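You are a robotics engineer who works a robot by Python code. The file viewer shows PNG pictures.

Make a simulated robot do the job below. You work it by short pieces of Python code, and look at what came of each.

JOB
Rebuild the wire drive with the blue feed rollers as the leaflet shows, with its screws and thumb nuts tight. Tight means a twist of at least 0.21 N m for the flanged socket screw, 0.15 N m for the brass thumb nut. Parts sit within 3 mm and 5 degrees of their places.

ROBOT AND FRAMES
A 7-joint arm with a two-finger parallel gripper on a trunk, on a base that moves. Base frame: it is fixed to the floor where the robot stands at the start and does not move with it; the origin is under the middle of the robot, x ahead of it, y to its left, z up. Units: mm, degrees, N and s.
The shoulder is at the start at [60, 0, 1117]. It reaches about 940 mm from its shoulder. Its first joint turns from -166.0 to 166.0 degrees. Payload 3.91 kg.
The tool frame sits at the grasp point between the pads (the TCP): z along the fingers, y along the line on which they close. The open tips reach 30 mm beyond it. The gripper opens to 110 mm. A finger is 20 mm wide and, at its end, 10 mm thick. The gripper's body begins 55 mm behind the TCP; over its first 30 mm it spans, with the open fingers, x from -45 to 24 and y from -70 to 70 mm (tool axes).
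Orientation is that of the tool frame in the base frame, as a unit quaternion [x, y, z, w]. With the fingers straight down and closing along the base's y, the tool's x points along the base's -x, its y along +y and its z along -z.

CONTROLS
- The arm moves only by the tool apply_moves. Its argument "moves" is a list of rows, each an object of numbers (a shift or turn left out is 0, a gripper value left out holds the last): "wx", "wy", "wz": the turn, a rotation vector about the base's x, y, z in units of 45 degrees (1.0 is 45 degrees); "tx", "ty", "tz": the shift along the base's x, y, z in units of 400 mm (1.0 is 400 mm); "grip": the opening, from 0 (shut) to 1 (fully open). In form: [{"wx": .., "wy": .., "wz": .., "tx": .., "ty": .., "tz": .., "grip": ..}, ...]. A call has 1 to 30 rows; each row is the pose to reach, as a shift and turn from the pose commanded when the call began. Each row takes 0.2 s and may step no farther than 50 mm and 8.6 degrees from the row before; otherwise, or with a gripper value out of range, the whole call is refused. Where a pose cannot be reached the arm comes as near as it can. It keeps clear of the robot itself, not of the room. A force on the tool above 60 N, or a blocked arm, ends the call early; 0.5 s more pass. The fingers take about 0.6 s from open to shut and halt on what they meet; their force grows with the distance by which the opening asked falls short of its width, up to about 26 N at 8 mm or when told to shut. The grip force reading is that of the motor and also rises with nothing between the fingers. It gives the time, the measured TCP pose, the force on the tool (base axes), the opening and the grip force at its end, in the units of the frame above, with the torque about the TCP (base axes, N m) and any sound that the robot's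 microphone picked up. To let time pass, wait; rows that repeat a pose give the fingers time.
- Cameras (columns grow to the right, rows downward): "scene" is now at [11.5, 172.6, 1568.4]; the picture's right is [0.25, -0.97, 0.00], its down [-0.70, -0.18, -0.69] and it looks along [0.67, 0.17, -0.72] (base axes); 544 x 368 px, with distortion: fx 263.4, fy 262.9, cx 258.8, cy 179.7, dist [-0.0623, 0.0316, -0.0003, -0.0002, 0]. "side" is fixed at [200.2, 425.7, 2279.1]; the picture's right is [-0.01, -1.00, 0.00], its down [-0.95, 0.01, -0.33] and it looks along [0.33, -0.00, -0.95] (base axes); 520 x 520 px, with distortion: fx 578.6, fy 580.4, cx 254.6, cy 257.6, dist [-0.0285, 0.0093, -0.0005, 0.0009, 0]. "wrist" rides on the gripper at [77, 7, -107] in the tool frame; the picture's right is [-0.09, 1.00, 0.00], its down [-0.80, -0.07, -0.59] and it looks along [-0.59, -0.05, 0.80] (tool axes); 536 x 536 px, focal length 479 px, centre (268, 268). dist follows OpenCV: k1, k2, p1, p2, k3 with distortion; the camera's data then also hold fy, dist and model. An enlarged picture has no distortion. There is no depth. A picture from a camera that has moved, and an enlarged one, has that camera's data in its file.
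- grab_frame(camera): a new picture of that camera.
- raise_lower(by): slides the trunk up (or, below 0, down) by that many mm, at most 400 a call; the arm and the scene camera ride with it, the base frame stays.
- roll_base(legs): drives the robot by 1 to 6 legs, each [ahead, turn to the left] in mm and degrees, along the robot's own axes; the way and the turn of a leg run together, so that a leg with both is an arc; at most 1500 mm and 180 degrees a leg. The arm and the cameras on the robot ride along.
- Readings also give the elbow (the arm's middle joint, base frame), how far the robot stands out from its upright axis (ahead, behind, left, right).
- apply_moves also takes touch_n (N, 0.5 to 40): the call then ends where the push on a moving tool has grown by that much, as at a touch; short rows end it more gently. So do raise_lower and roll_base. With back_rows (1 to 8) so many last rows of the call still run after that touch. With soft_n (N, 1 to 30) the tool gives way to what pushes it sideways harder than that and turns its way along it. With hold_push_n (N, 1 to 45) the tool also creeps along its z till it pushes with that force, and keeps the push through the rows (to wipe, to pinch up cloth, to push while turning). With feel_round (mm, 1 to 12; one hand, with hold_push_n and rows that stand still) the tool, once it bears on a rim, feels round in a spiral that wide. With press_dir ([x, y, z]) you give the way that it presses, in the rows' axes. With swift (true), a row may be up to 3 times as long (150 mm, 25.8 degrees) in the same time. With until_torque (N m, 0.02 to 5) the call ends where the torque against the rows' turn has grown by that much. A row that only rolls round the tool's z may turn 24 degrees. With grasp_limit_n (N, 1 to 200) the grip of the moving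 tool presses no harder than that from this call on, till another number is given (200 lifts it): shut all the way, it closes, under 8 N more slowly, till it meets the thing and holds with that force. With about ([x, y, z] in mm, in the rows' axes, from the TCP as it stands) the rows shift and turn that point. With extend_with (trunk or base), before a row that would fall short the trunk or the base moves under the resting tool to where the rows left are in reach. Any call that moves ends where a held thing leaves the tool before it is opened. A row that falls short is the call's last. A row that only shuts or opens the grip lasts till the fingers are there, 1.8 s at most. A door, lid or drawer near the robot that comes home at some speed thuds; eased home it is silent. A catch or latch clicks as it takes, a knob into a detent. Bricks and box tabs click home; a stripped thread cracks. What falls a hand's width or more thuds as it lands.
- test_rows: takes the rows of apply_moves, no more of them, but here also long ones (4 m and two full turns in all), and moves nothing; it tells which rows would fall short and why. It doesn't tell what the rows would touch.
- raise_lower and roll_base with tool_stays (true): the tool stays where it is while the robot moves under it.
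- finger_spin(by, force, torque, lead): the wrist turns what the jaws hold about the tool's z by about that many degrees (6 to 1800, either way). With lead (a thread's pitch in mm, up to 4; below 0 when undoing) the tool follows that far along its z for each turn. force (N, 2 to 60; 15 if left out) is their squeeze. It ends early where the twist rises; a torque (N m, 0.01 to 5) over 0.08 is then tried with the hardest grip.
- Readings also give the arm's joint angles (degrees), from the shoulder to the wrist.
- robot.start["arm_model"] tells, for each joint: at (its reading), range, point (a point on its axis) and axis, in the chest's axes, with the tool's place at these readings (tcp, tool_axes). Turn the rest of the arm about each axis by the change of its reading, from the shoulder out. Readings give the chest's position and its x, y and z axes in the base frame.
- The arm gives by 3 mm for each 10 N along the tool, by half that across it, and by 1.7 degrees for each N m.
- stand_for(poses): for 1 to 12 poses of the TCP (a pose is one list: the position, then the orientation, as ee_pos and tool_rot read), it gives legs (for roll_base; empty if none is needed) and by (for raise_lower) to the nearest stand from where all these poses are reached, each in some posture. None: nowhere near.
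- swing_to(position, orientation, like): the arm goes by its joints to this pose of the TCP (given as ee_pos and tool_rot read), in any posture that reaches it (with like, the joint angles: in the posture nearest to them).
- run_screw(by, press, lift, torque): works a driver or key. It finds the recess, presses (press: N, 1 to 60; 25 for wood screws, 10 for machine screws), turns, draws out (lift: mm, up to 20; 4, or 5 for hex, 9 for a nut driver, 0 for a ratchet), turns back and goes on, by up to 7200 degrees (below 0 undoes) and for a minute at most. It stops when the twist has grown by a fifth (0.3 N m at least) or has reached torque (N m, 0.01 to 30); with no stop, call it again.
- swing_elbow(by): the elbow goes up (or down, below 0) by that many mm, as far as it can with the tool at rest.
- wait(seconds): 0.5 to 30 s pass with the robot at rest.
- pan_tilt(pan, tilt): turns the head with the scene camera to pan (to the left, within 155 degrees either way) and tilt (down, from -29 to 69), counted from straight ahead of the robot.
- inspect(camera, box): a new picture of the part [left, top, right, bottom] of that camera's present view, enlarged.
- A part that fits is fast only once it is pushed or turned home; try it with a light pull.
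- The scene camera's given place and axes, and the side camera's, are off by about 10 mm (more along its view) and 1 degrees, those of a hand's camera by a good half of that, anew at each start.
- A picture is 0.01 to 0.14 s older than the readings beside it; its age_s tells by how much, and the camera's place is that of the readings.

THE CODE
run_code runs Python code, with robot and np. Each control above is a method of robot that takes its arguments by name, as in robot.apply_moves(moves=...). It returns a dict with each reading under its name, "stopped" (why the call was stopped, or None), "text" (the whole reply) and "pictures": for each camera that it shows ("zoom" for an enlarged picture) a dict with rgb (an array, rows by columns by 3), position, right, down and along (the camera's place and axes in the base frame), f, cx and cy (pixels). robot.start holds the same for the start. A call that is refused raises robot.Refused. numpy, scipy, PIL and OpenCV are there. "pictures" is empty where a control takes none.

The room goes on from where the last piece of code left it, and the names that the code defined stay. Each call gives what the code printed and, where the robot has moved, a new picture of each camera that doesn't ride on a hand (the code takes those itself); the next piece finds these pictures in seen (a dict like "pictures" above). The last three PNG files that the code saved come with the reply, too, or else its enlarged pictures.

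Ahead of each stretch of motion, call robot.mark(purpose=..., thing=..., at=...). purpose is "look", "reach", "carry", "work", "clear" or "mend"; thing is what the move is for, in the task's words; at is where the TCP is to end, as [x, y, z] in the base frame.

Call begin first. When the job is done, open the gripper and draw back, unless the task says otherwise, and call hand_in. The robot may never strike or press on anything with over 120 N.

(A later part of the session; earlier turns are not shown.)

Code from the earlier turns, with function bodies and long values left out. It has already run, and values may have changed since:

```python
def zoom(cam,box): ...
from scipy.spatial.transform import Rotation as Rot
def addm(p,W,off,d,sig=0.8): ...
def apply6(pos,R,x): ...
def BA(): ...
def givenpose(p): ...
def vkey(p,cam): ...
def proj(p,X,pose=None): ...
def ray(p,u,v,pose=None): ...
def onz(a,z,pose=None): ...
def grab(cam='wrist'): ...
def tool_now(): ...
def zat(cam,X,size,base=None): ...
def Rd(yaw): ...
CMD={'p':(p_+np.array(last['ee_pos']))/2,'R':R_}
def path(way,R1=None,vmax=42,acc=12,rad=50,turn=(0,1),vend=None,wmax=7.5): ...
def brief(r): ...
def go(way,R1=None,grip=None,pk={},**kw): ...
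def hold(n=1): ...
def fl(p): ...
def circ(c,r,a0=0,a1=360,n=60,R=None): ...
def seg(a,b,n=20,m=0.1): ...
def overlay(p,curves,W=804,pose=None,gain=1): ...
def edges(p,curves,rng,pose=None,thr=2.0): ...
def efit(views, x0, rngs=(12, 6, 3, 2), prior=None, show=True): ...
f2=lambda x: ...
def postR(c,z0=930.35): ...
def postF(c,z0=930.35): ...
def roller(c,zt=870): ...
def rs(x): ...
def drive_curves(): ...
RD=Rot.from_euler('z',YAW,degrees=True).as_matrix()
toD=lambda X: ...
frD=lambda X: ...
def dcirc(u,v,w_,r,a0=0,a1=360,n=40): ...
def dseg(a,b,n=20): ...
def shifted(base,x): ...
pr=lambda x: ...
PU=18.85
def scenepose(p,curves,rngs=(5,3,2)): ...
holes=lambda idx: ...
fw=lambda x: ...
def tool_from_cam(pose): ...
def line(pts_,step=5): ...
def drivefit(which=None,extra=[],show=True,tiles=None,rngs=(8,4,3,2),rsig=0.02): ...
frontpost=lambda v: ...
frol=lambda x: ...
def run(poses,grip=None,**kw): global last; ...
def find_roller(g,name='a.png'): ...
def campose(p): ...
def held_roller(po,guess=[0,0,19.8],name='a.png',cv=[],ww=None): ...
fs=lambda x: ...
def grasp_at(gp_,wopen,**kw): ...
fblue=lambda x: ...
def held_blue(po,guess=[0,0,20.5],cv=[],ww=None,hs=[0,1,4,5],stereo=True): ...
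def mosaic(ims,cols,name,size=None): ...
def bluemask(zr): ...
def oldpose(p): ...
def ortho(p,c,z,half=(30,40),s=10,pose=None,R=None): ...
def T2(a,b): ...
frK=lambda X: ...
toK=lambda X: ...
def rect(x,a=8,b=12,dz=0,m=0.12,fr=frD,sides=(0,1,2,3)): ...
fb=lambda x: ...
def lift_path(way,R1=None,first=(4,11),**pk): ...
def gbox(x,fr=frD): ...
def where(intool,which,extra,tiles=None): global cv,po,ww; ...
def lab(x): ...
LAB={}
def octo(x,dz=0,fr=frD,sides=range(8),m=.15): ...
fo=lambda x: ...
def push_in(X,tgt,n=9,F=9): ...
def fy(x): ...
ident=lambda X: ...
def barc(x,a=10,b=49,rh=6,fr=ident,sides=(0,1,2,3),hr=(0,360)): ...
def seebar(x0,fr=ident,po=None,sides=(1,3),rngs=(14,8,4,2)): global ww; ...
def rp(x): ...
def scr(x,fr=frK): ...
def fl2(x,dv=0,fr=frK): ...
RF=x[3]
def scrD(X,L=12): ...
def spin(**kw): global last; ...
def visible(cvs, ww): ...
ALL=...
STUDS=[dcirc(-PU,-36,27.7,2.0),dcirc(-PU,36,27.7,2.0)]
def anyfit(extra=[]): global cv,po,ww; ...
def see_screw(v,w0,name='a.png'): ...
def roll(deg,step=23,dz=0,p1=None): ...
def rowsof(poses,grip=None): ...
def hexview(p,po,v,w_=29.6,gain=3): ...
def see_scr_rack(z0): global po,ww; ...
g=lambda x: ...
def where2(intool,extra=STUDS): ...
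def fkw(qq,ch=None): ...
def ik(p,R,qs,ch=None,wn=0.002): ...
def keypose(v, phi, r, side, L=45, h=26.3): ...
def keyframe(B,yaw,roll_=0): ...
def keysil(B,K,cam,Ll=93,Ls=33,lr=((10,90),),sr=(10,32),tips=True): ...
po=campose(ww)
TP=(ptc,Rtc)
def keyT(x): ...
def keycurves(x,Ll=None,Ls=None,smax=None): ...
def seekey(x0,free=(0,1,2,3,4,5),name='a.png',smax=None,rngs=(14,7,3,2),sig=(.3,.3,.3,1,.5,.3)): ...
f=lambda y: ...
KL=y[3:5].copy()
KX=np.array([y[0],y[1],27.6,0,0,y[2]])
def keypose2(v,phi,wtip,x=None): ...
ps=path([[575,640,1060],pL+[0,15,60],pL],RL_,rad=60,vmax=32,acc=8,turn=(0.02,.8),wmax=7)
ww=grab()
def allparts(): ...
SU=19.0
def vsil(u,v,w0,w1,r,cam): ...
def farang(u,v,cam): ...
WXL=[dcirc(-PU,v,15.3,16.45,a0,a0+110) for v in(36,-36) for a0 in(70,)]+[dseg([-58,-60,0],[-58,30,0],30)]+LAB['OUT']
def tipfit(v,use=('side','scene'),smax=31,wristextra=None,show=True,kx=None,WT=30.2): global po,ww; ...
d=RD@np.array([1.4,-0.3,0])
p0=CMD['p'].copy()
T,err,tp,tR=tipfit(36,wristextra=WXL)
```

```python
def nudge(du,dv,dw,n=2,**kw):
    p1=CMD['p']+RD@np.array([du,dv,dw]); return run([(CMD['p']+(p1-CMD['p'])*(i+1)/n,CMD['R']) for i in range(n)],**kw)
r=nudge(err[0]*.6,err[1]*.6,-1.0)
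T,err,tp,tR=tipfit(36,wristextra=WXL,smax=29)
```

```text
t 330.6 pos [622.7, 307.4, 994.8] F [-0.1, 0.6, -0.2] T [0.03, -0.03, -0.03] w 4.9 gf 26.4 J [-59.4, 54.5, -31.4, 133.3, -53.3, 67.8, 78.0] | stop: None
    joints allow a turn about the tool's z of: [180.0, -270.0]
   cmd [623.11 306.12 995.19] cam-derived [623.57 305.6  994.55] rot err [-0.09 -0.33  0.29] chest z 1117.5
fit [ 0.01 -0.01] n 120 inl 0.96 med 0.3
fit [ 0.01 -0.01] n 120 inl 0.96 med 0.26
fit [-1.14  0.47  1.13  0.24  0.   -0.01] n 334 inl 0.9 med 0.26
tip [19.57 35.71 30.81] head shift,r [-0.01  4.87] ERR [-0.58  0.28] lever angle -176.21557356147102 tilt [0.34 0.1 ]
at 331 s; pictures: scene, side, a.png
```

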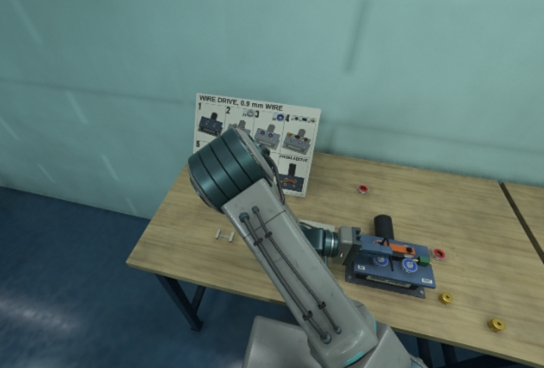

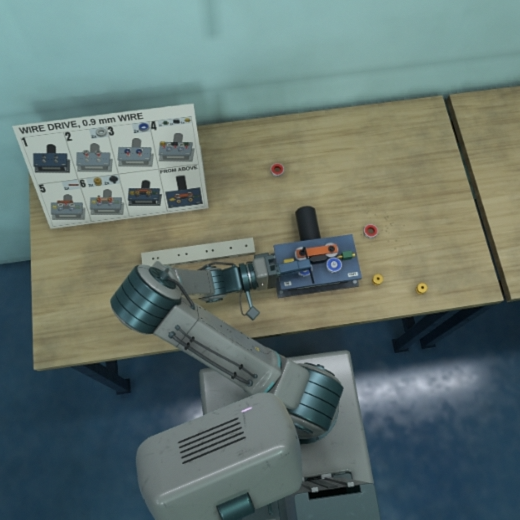

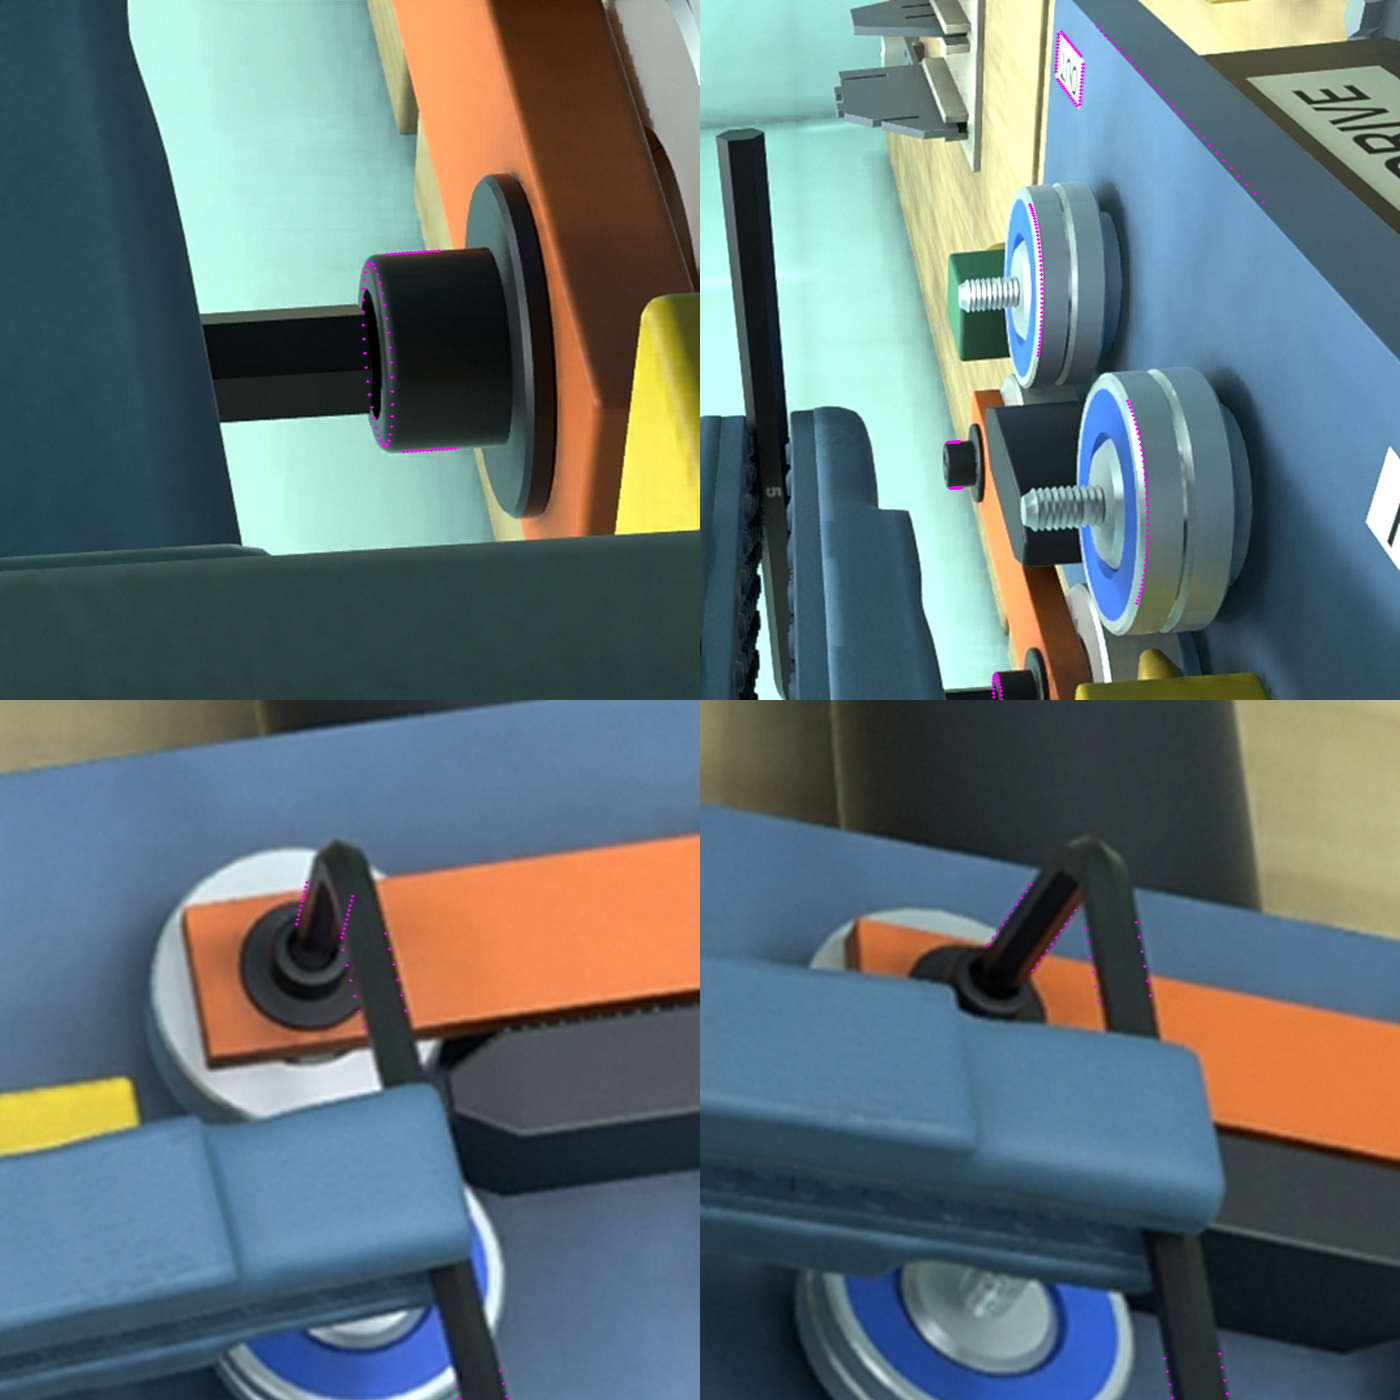

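```python
r=nudge(-0.35,0.15,0,n=1)
T,err,tp,tR=tipfit(36,wristextra=WXL,smax=29)
if np.linalg.norm(err)<0.45:
    robot.mark(purpose='work',thing='flanged socket screw',at=fl(CMD['p']-[0,0,4]))
    r=nudge(err[0]*.5,err[1]*.5,-4.0,n=5,touch_n=2.5)
    T,err,tp,tR=tipfit(36,wristextra=WXL,smax=26)
```

```text
t 331.2 pos [621.7, 307.5, 994.5] F [-0.2, -0.1, 0.3] T [0.03, 0.03, -0.03] w 4.9 gf 26.0 J [-59.5, 54.3, -31.5, 133.5, -53.3, 67.8, 78.1] | stop: None
    joints allow a turn about the tool's z of: [180.0, -270.0]
   cmd [622.74 306.22 995.19] cam-derived [622.39 305.61 996.44] rot err [-0.12 -0.3   0.3 ] chest z 1117.5
fit [ 0.01 -0.01] n 120 inl 0.94 med 0.3
fit [ 0.02 -0.01] n 120 inl 0.98 med 0.26
fit [-0.84  0.45  0.17  0.3   0.   -0.01] n 331 inl 0.89 med 0.25
tip [18.68 35.84 31.61] head shift,r [-0.01  4.87] ERR [0.32 0.16] lever angle -176.2084406043389 tilt [0.32 0.14]
t 332.8 pos [621.8, 307.3, 993.5] F [-2.4, -1.0, 2.0] T [-0.1, -0.01, -0.12] w 4.9 gf 25.7 J [-59.5, 54.7, -31.2, 133.2, -53.0, 67.9, 78.0] | stop: stopped in row 5: the force on the tool changed by as much as was asked; the commanded pose now lies on the row's line, as far along as the tool got
    joints allow a turn about the tool's z of: [180.0, -270.0]
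    stopped in row 5: the force on the tool changed by as much as was asked; the commanded pose now lies on the row's line, as far along as the tool got
   cmd [622.81 306.26 993.46] cam-derived [620.97 306.4  993.35] rot err [-0.18 -0.31  0.23] chest z 1117.4
fit [ 0.01 -0.01] n 120 inl 0.96 med 0.31
fit [ 0.03 -0.01] n 120 inl 1.0 med 0.31
fit [ 0.22  0.63  0.95  0.29  0.   -0.  ] n 325 inl 0.9 med 0.25
tip [18.43 36.75 29.35] head shift,r [-0.    4.88] ERR [ 0.56 -0.76] lever angle -176.278076408151 tilt [0.32 0.07]
at 333 s; pictures: scene, side, a.png
```

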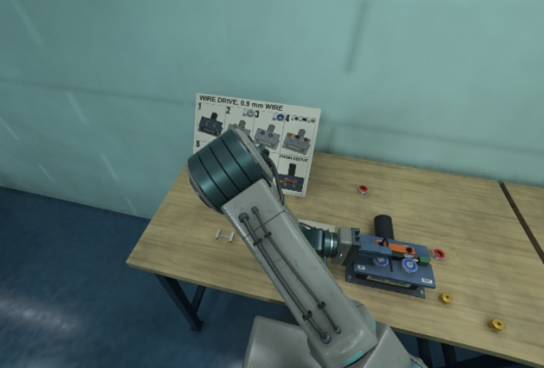

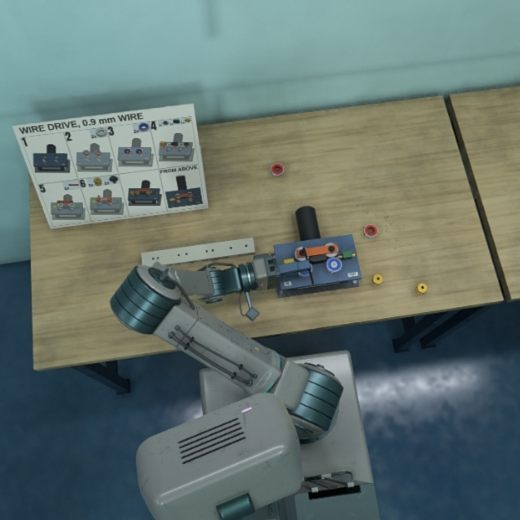

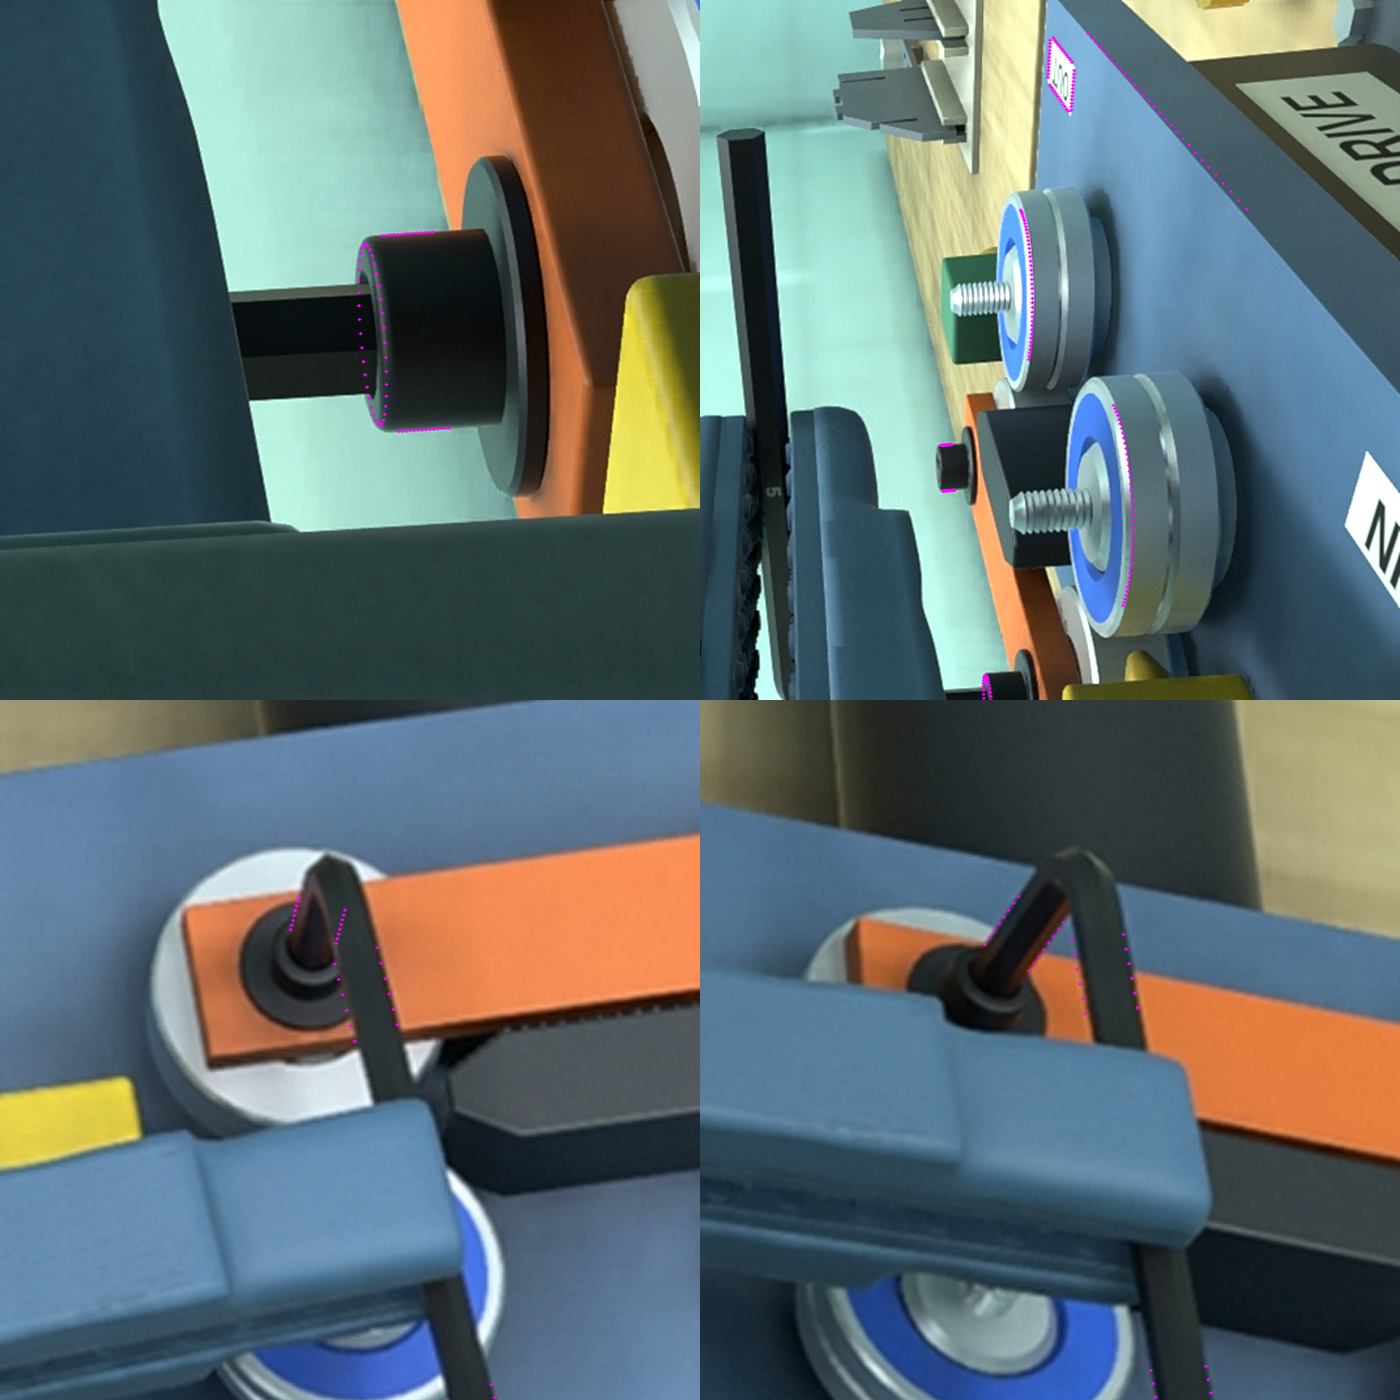

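```python
p1=CMD['p']+RD@np.array([-0.35,-0.3,0])
r=run([(p1,CMD['R'])]*6,hold_push_n=3,press_dir=[0,0,-1])
T,err,tp,tR=tipfit(36,wristextra=WXL,smax=25)
```

```text
t 334.2 pos [621.8, 307.0, 993.2] F [-2.9, -0.8, 3.2] T [-0.13, -0.1, -0.13] w 5.0 gf 25.9 J [-59.5, 54.9, -31.3, 133.2, -53.0, 67.9, 78.2] | stop: None
    mean force: [-2.14, 0.04, 2.4]
    joints allow a turn about the tool's z of: [180.0, -270.0]
   cmd [622.5  305.92 993.07] cam-derived [621.92 305.38 992.93] rot err [-0.3  -0.42  0.27] chest z 1117.5
fit [ 0.01 -0.01] n 120 inl 0.96 med 0.3
fit [ 0.04 -0.01] n 120 inl 1.0 med 0.35
fit [-0.71  1.34  1.25  0.33  0.   -0.  ] n 323 inl 0.89 med 0.49
tip [18.48 36.43 29.29] head shift,r [-0.01  4.88] ERR [ 0.51 -0.43] lever angle -176.23573691337862 tilt [ 0.42 -0.03]
at 334 s; pictures: scene, side, a.png
```

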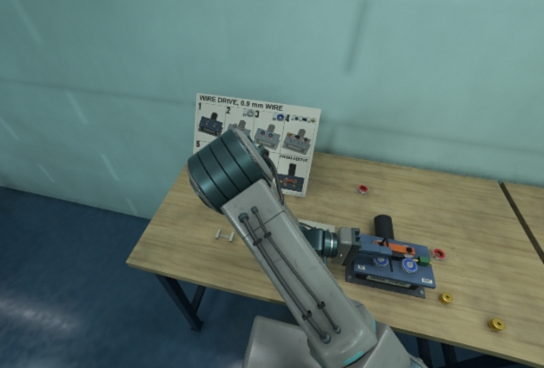

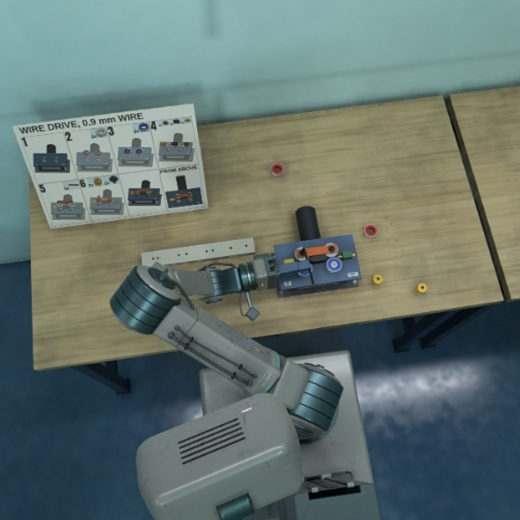

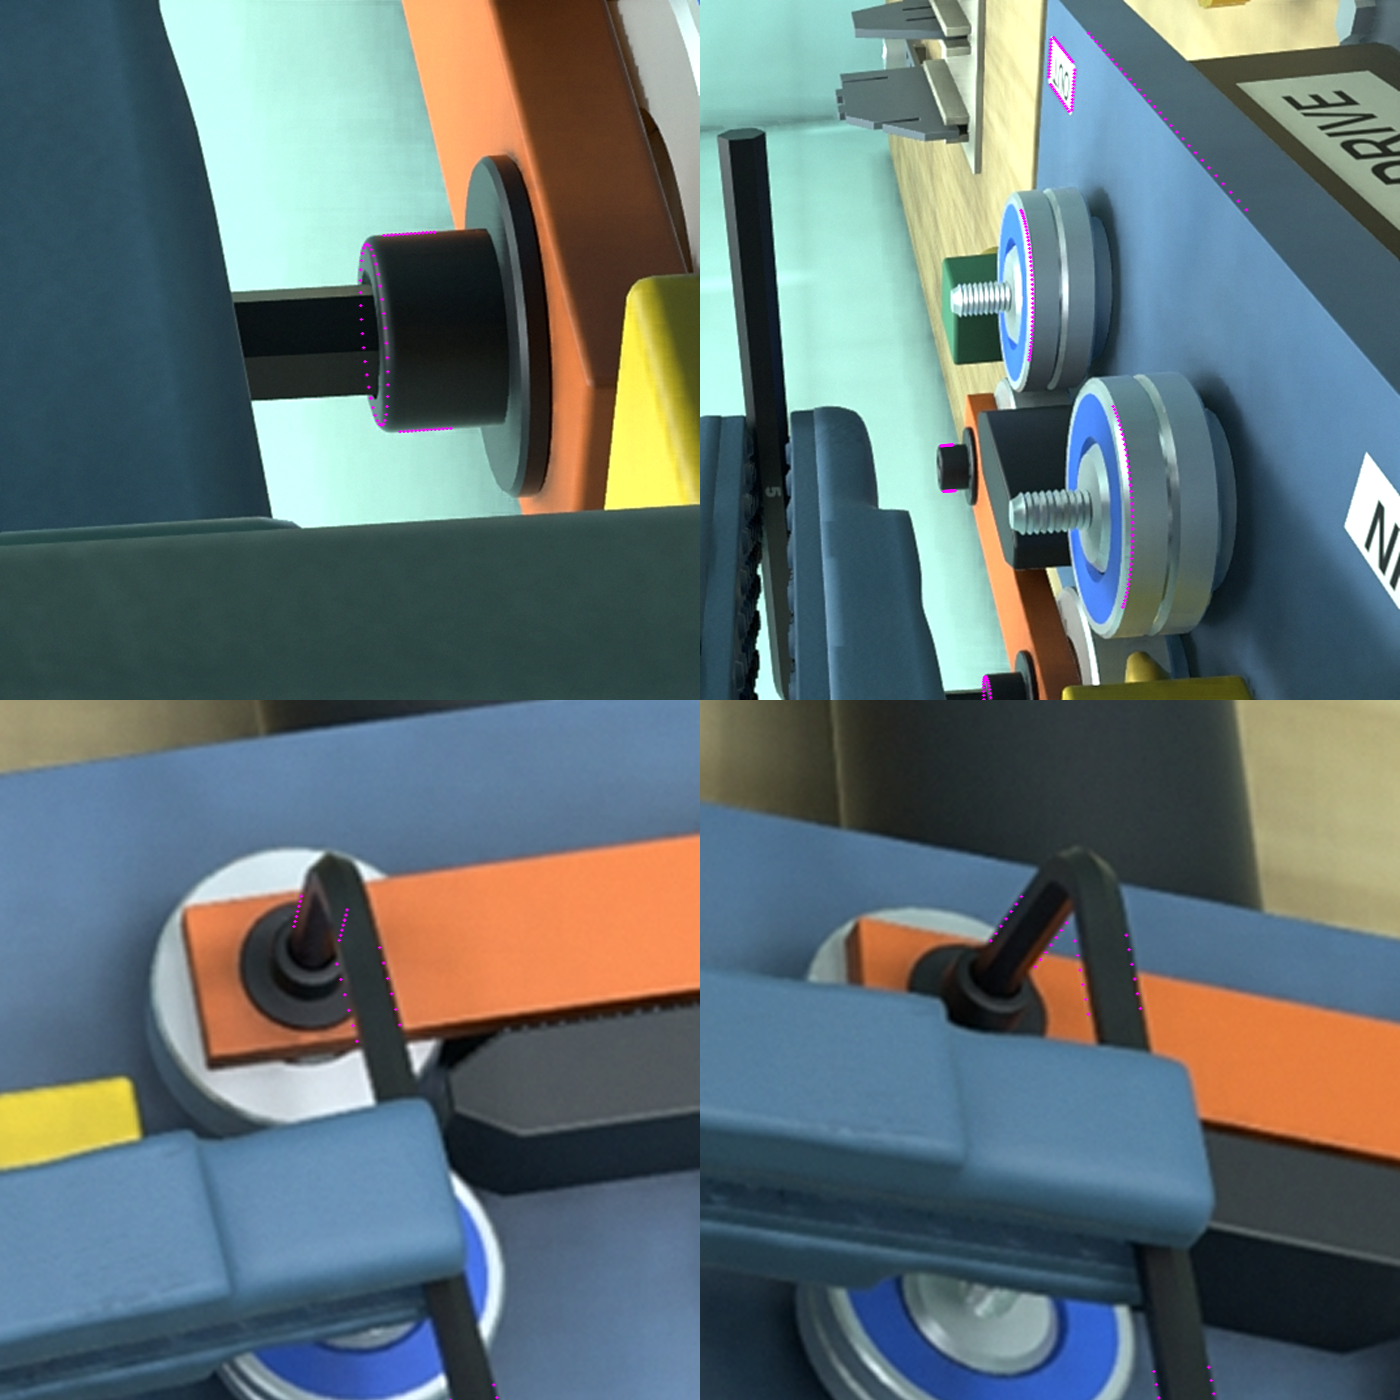

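```python
p1=CMD['p']+RD@np.array([-0.6,0,0])
r=run([(p1,CMD['R'])]*6,hold_push_n=3,press_dir=[0,0,-1])
T,err,tp,tR=tipfit(36,wristextra=WXL,smax=25)
```

```text
t 335.7 pos [621.4, 308.4, 989.5] F [-0.9, -0.6, 0.4] T [-0.06, 0.02, -0.04] w 4.9 gf 26.3 J [-59.4, 55.0, -31.1, 133.2, -52.9, 67.7, 78.3] | stop: None
    mean force: [-0.55, -0.81, 0.64]
    joints allow a turn about the tool's z of: [180.0, -270.0]
   cmd [621.91 305.84 990.83] cam-derived [620.91 306.75 992.16] rot err [-0.12 -0.37  0.26] chest z 1117.5
fit [ 0.01 -0.01] n 120 inl 0.96 med 0.31
fit [ 0.03 -0.01] n 120 inl 1.0 med 0.27
fit [ 0.3   0.13 -0.38  0.2   0.   -0.  ] n 321 inl 0.9 med 0.26
tip [18.48 36.61 27.05] head shift,r [-0.    4.88] ERR [ 0.52 -0.61] lever angle -176.24402553024794 tilt [0.37 0.03]
at 336 s; pictures: scene, side, a.png
```

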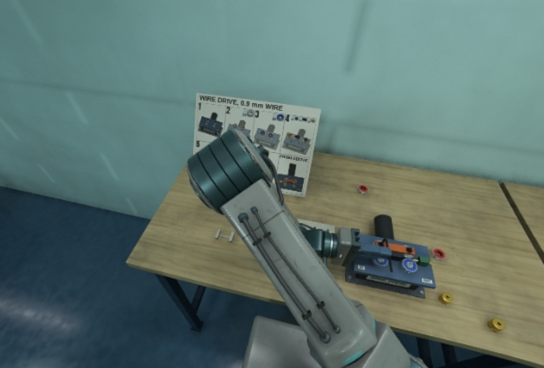

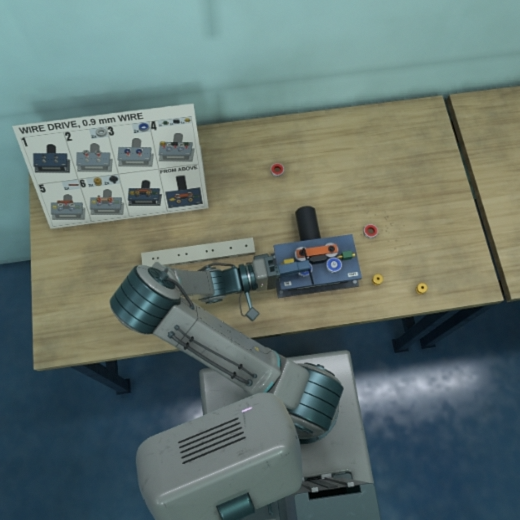

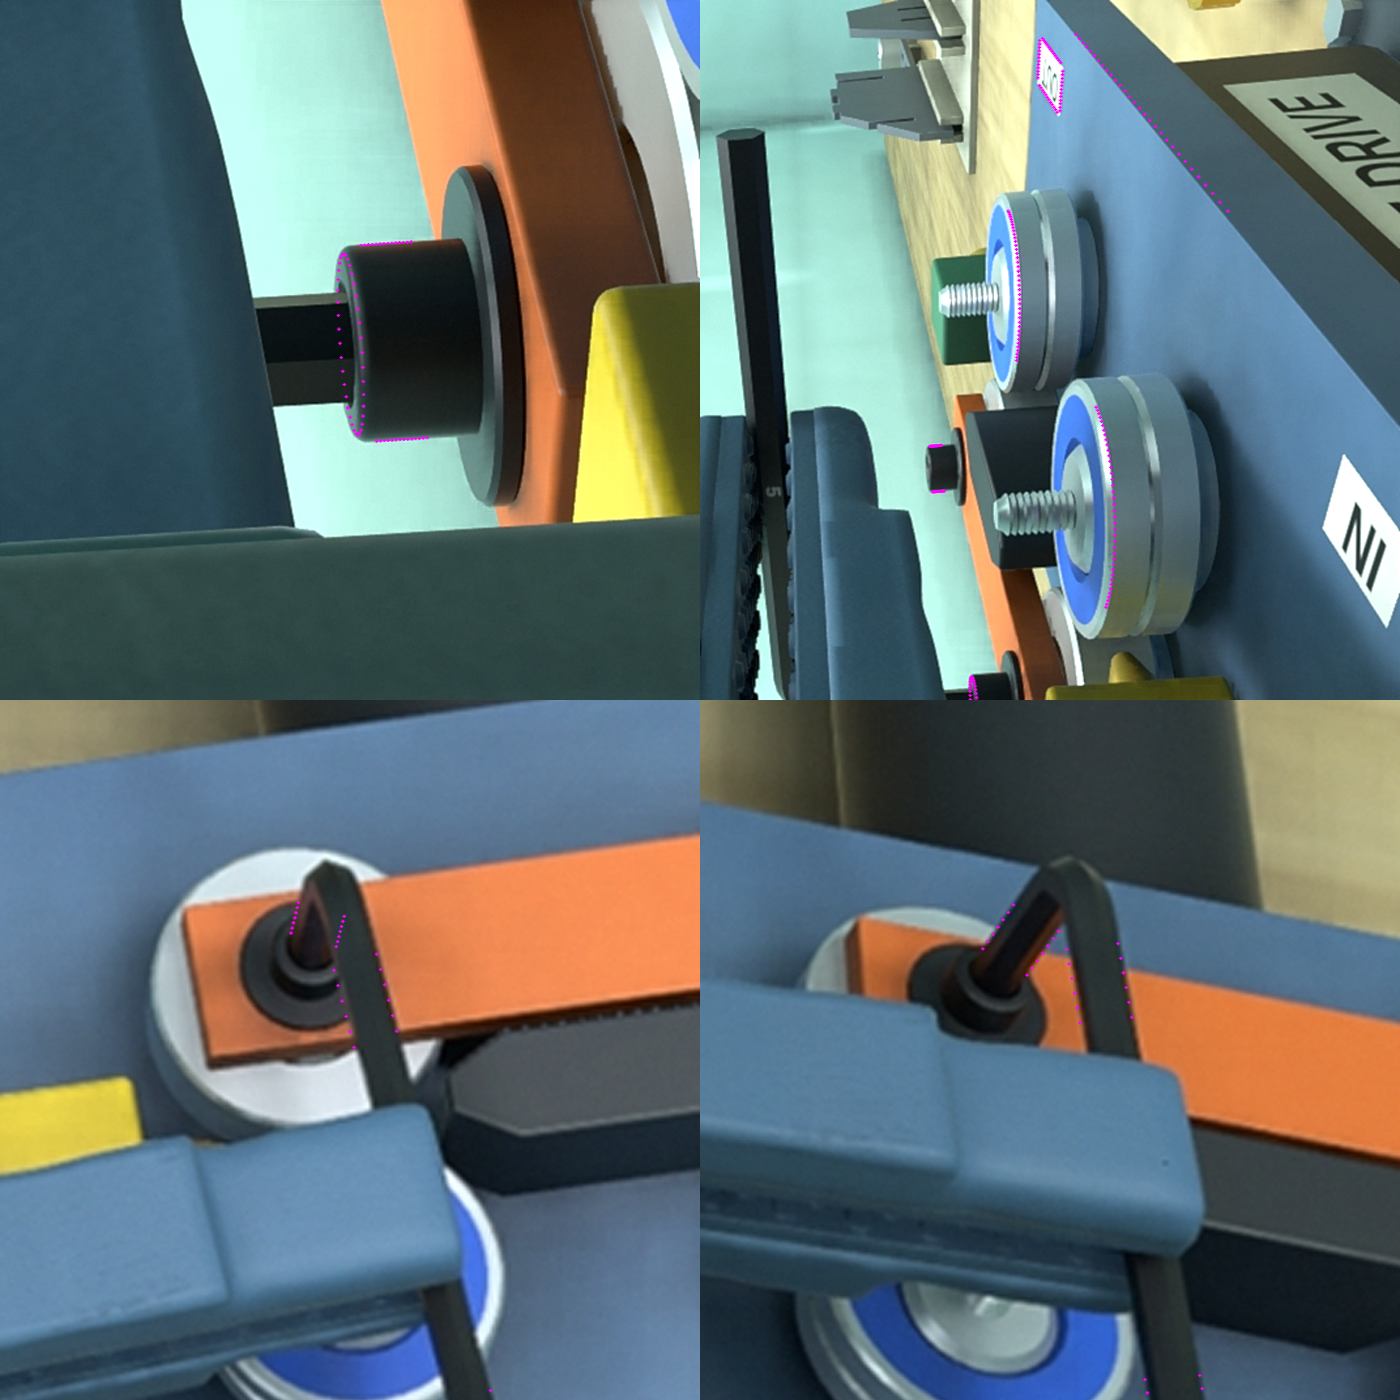

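```python
r=run(hold(3),hold_push_n=2.5,press_dir=[0,0,-1])
TIP=keyT(KX)[0]+keyT(KX)[1][:,1]*KL[1]
def twist(r):
    rr=CMD['R']@TIP/1000; F=np.array(r.get('mean force',r['wrist_force'])); F1=np.array(r['wrist_force'])
    M=np.array(r['ft_torque'])-np.cross(rr,F); M1=np.array(r['ft_torque'])-np.cross(rr,F1)
    print('   >> F drive',RD.T@F,'M about tip',RD.T@M,'twist',round(M[2],3),round(M1[2],3)); return M[2]
def turn_about(deg,n,settle=3,dp=np.zeros(3),**kw):
    c=CMD['p']+CMD['R']@TIP; ps=[]
    for i in range(n):
        Q=Rot.from_euler('z',-deg*(i+1)/n,degrees=True).as_matrix(); ps.append((c+Q@(CMD['p']-c)+dp*(i+1)/n,Q@CMD['R']))
    r=run(ps+[ps[-1]]*settle,**kw); return r,twist(r)
twist(r)
for i in range(3):
    r,tw=turn_about(3,2)
    if tw>0.2 or np.linalg.norm(r['wrist_force'])>6: break
T,err,tp,tR=tipfit(36,wristextra=WXL,smax=25)
KX2=seekey(KX,name='b.png',smax=28.5)
```

```text
t 336.5 pos [621.2, 308.4, 989.0] F [-0.5, -1.2, 1.6] T [-0.08, -0.09, -0.02] w 5.0 gf 25.6 J [-59.5, 55.3, -31.1, 133.1, -52.9, 67.7, 78.6] | stop: None
    mean force: [-0.2, -0.32, 1.07]
    joints allow a turn about the tool's z of: [180.0, -270.0]
   cmd [621.91 305.84 990.37] cam-derived [621.26 307.24 991.74] rot err [-0.23 -0.61  0.25] chest z 1117.5
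   >> F drive [-0.24 -0.29  1.07] M about tip [-0.06 -0.04 -0.  ] twist -0.001 0.048
t 337.6 pos [622.7, 310.5, 990.4] F [-2.4, 0.1, 4.3] T [-0.09, -0.14, -0.04] w 5.0 gf 25.9 J [-58.1, 55.3, -30.7, 131.0, -50.2, 69.6, 76.2] | stop: None
    mean force: [-2.06, -0.12, 4.33]
    joints allow a turn about the tool's z of: [180.0, -270.0]
   cmd [622.95 308.36 990.37] cam-derived [621.09 308.28 990.86] rot err [-0.43 -0.43  0.16] chest z 1117.5
   >> F drive [-2.06  0.15  4.33] M about tip [ 0.01 -0.    0.01] twist 0.009 0.006
t 338.7 pos [624.4, 313.1, 991.0] F [-1.3, -0.5, 3.2] T [-0.12, -0.04, 0.01] w 5.0 gf 25.9 J [-56.9, 55.4, -30.5, 129.0, -47.7, 71.5, 74.3] | stop: None
    mean force: [-1.52, -1.19, 3.38]
    joints allow a turn about the tool's z of: [180.0, -270.0]
   cmd [624.12 310.83 990.37] cam-derived [622.77 311.44 990.26] rot err [-0.4  -0.67  0.12] chest z 1117.5
   >> F drive [-1.66 -0.98  3.38] M about tip [0.01 0.07 0.1 ] twist 0.101 0.064
t 339.8 pos [624.5, 314.4, 990.2] F [0.5, -2.6, 3.1] T [-0.09, -0.08, 0.07] w 4.9 gf 25.3 J [-55.8, 55.4, -30.3, 127.2, -45.5, 73.2, 72.5] | stop: None
    mean force: [-0.08, -1.65, 3.7]
    joints allow a turn about the tool's z of: [180.0, -270.0]
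   cmd [625.42 313.22 990.37] cam-derived [624.41 313.08 992.45] rot err [-0.29 -0.62  0.44] chest z 1117.5
   >> F drive [-0.3  -1.63  3.7 ] M about tip [0.07 0.08 0.15] twist 0.147 0.174
fit [ 0.01 -0.01] n 120 inl 0.96 med 0.3
fit [ 0.02 -0.02] n 120 inl 1.0 med 0.26
fit [ 0.35  0.54 -0.01  0.24  0.7  -0.  ] n 319 inl 0.89 med 0.5
tip [18.39 36.04 26.22] head shift,r [-0.01  4.88] ERR [ 0.61 -0.05] lever angle 174.93566372520175 tilt [-0.09 -0.03]
fit [-44.12  -0.45  27.62  -1.38  -0.23   0.27] n 82 inl 0.98 med 0.05
tip in tool [-44.27  32.33  26.83]
at 340 s; pictures: scene, side, a.png, b.png
```

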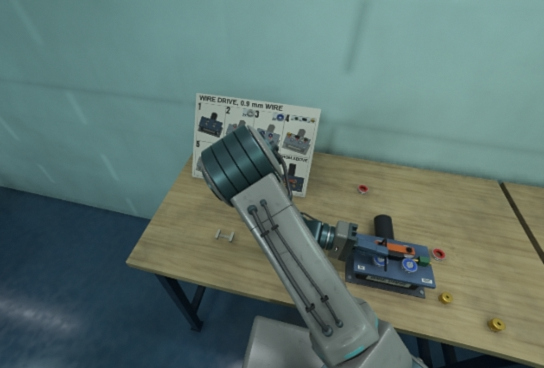

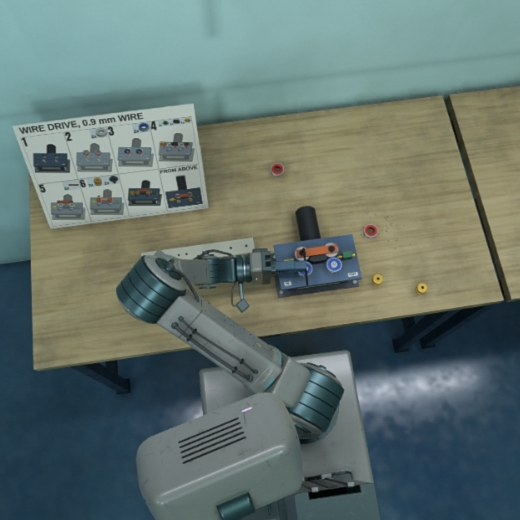

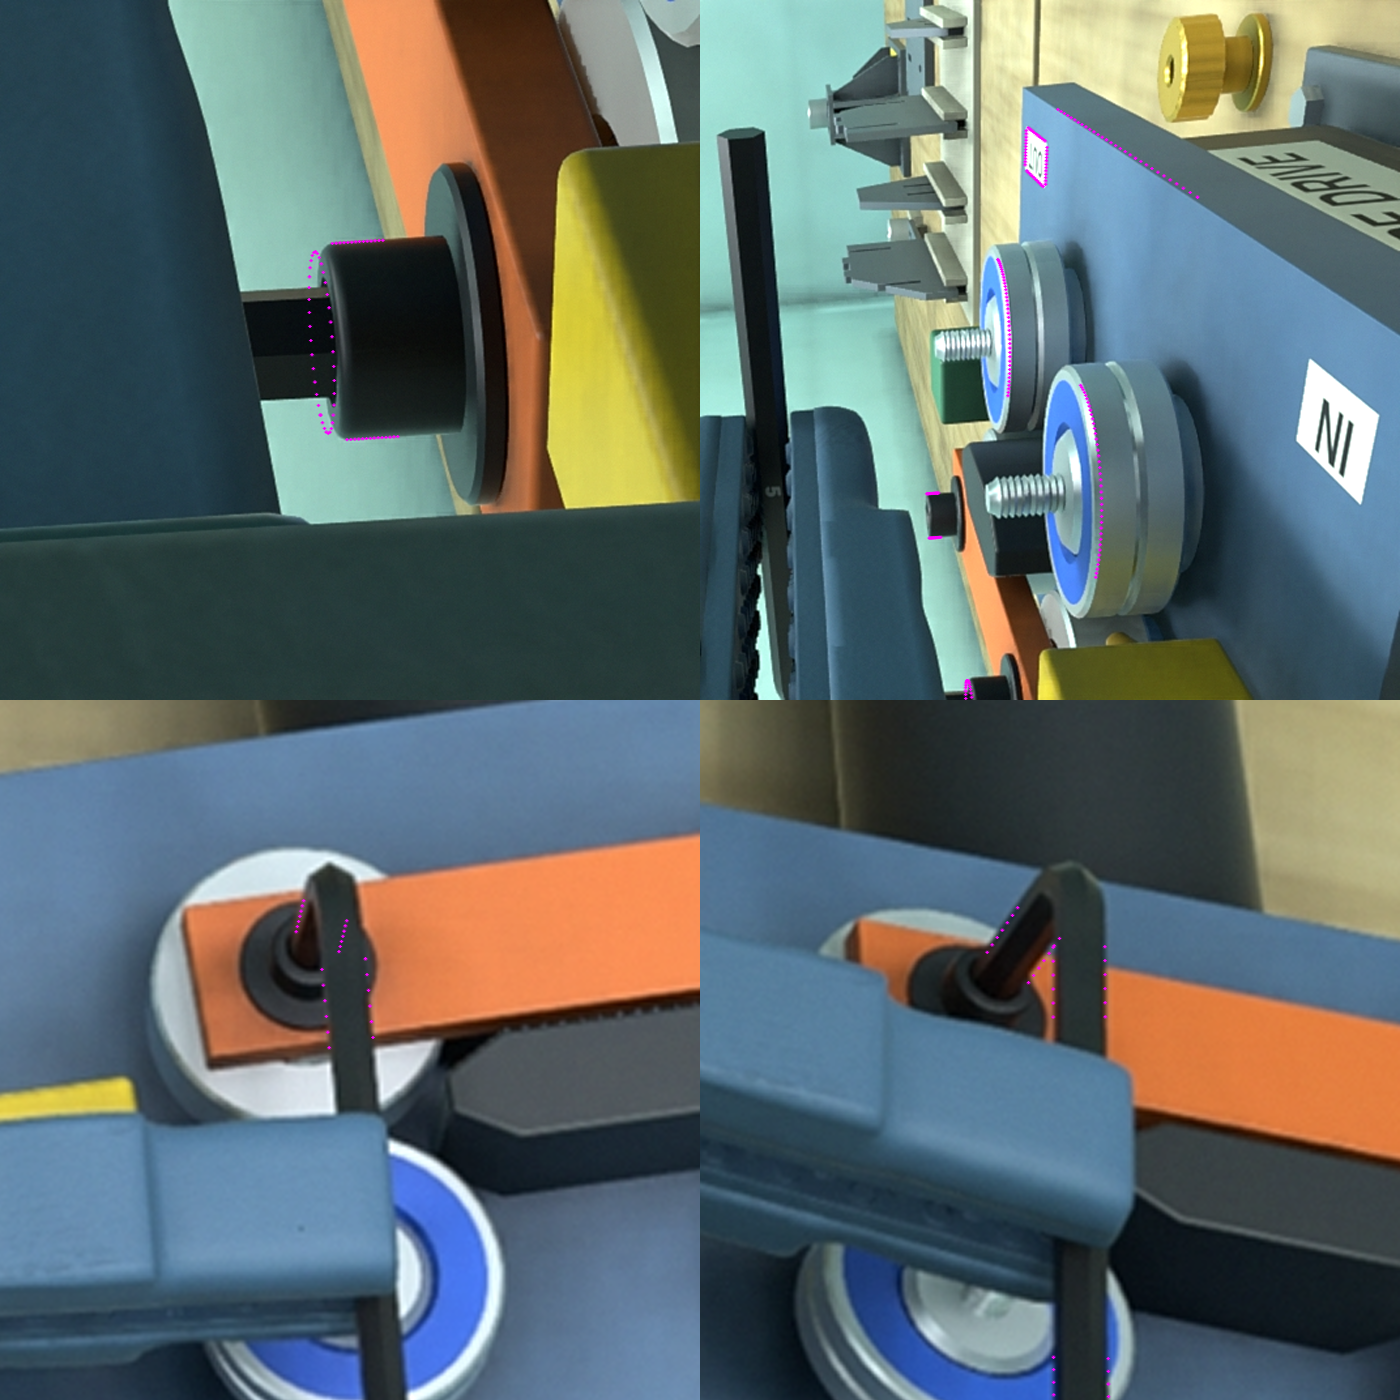

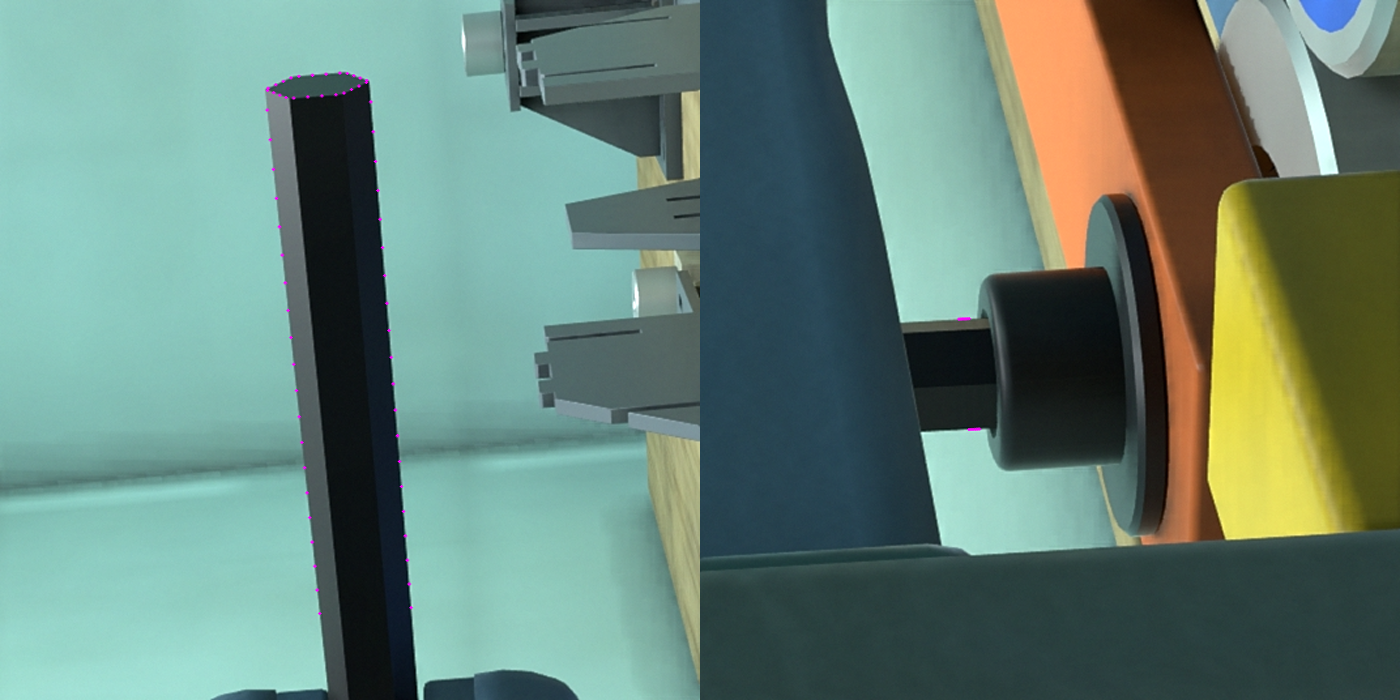

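```python
for i in range(4):
    r,tw=turn_about(3,2,settle=2)
    KX2=seekey(KX2,name='b.png',smax=28.5)
    if tw>0.3 or np.linalg.norm(r['wrist_force'])>9 or abs(KX2[3])>5 or abs(KX2[4])>2.5: break
```

```text
t 340.7 pos [626.9, 317.1, 990.9] F [-0.5, -1.4, 4.2] T [-0.14, -0.01, 0.04] w 4.9 gf 26.2 J [-54.4, 55.6, -30.1, 125.1, -43.3, 75.2, 70.7] | stop: None
    mean force: [-0.97, -1.64, 3.87]
    joints allow a turn about the tool's z of: [180.0, -270.0]
   cmd [626.84 315.55 990.37] cam-derived [625.94 316.8  990.72] rot err [-0.33 -0.49  0.26] chest z 1117.5
   >> F drive [-1.18 -1.5   3.87] M about tip [0.04 0.12 0.14] twist 0.139 0.115
fit [-44.13  -0.41  27.43  -1.86  -0.81   0.17] n 82 inl 0.99 med 0.05
tip in tool [-44.22  32.36  26.36]
t 341.6 pos [627.8, 317.7, 990.8] F [-1.7, -1.7, 3.3] T [-0.09, 0.05, 0.03] w 4.9 gf 26.0 J [-53.2, 55.9, -30.0, 123.3, -41.4, 76.9, 69.0] | stop: None
    mean force: [-1.26, -2.21, 3.4]
    joints allow a turn about the tool's z of: [180.0, -270.0]
   cmd [628.38 317.8  990.37] cam-derived [626.92 316.48 991.23] rot err [-0.43 -0.27  0.58] chest z 1117.5
   >> F drive [-1.54 -2.03  3.4 ] M about tip [0.11 0.14 0.16] twist 0.162 0.154
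fit [-44.08  -0.38  26.11  -1.95  -2.94   0.1 ] n 82 inl 0.98 med 0.04
tip in tool [-44.11  32.39  24.99]
at 342 s; pictures: scene, side, b.png
```

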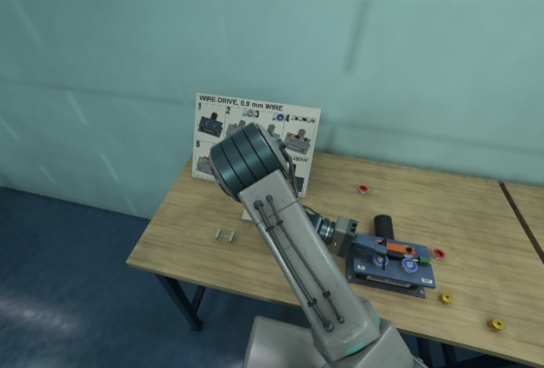

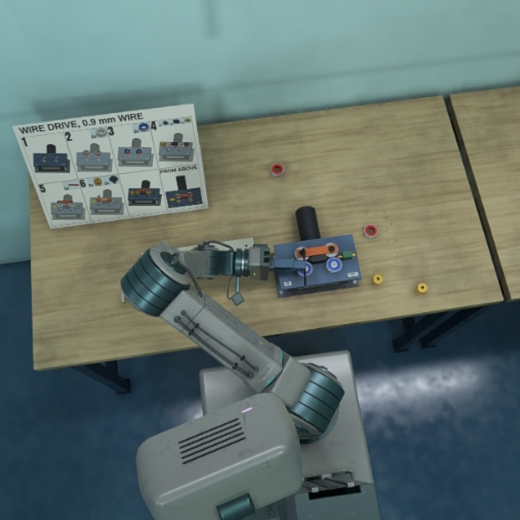

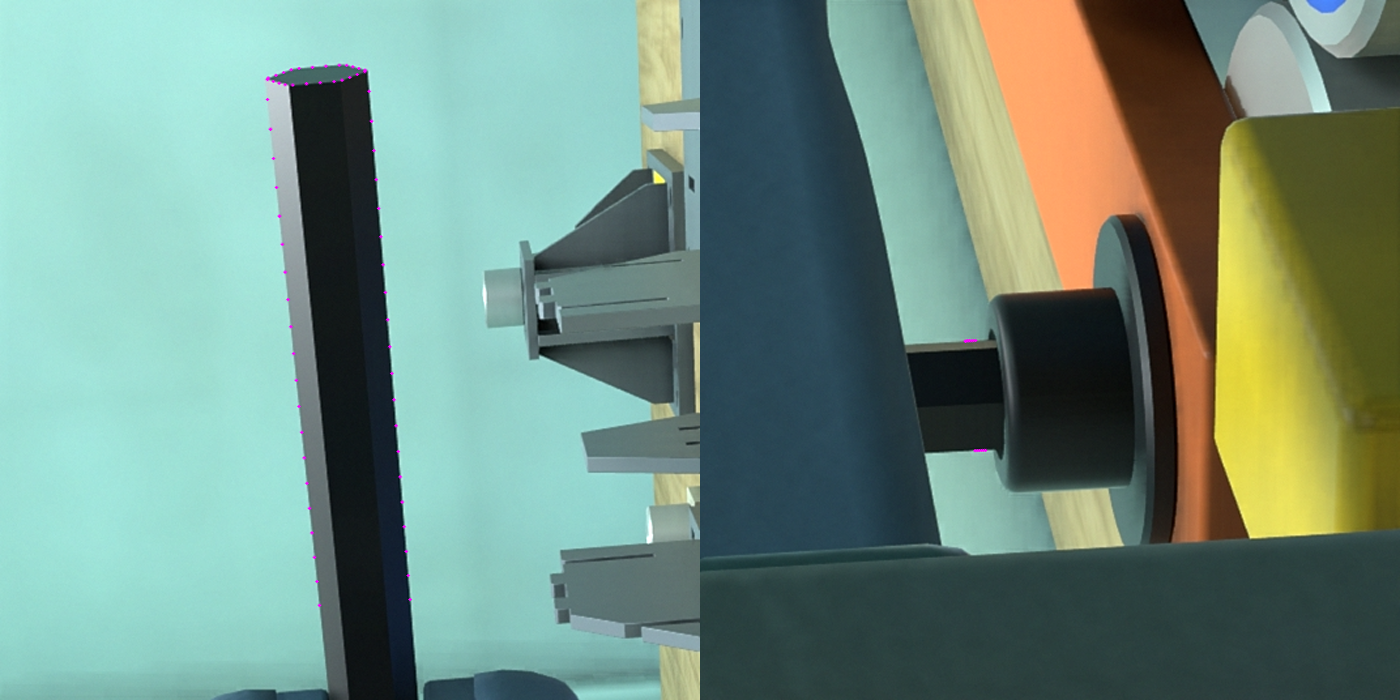

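```python
robot.mark(purpose='mend',thing='hex key',at=fl(CMD['p']+CMD['R'][:,2]*5))
B,K=keyT(KX2); c=CMD['p']+CMD['R']@B
Q=Rot.from_euler('z',2.9,degrees=True).as_matrix(); Rn=Q@CMD['R']
pn=c-Rn@np.array([-44,B[1],23])+[0,0,0.8]
print('check',Rot.from_matrix(Rn.T@CMD['R']@K).as_rotvec(degrees=True))
pa=CMD['p']+[0,0,0.8]
r=run([(pa,CMD['R']),(pa,CMD['R']),((pa+pn)/2,Rot.from_euler('z',1.45,degrees=True).as_matrix()@CMD['R']),(pn,Rn)],[0,10.5,10.5,10.5])
def seekey(x0,name='a.png',smax=None,rngs=(14,7,3,2),sig=(.3,.3,.3,1,.5,.3)):
    Z=[zoom('wrist',[190,40,330,180]),zoom('wrist',[315,255,405,345])]
    for z in Z: z['rgb']=np.clip(z['rgb']*1.5,0,255)
    x0=np.array(x0,float)
    x=efit([(z,lambda x:keycurves(x,smax=smax),TP) for z in Z],x0,rngs=rngs,prior=lambda x:(x-x0)/np.array(sig))
    mosaic([overlay(z,keycurves(x,smax=smax),700,pose=TP) for z in Z],2,name); B,K=keyT(x); print('tip in tool',B+K[:,1]*KL[1],'at pads',B-K[:,0]*B[0]); return x
mosaic([grab(),zat('side',frD([0,36,45]),86),zat('scene',frD([0,36,45]),70)],3,'a.png',640)
```

```text
check [-1.95 -0.04  0.15]
t 343.0 pos [626.7, 315.2, 990.5] F [0.5, -0.3, -0.1] T [0.01, -0.02, 0.03] w 10.6 gf 0.0 J [-54.2, 55.5, -30.2, 125.3, -43.5, 75.0, 70.4] | stop: None
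    joints allow a turn about the tool's z of: [180.0, -270.0]
   cmd [626.99 312.52 991.17] cam-derived [626.14 313.9  991.64] rot err [-0.28 -0.13  0.29] chest z 1117.5
at 343 s; pictures: scene, side, a.png
```

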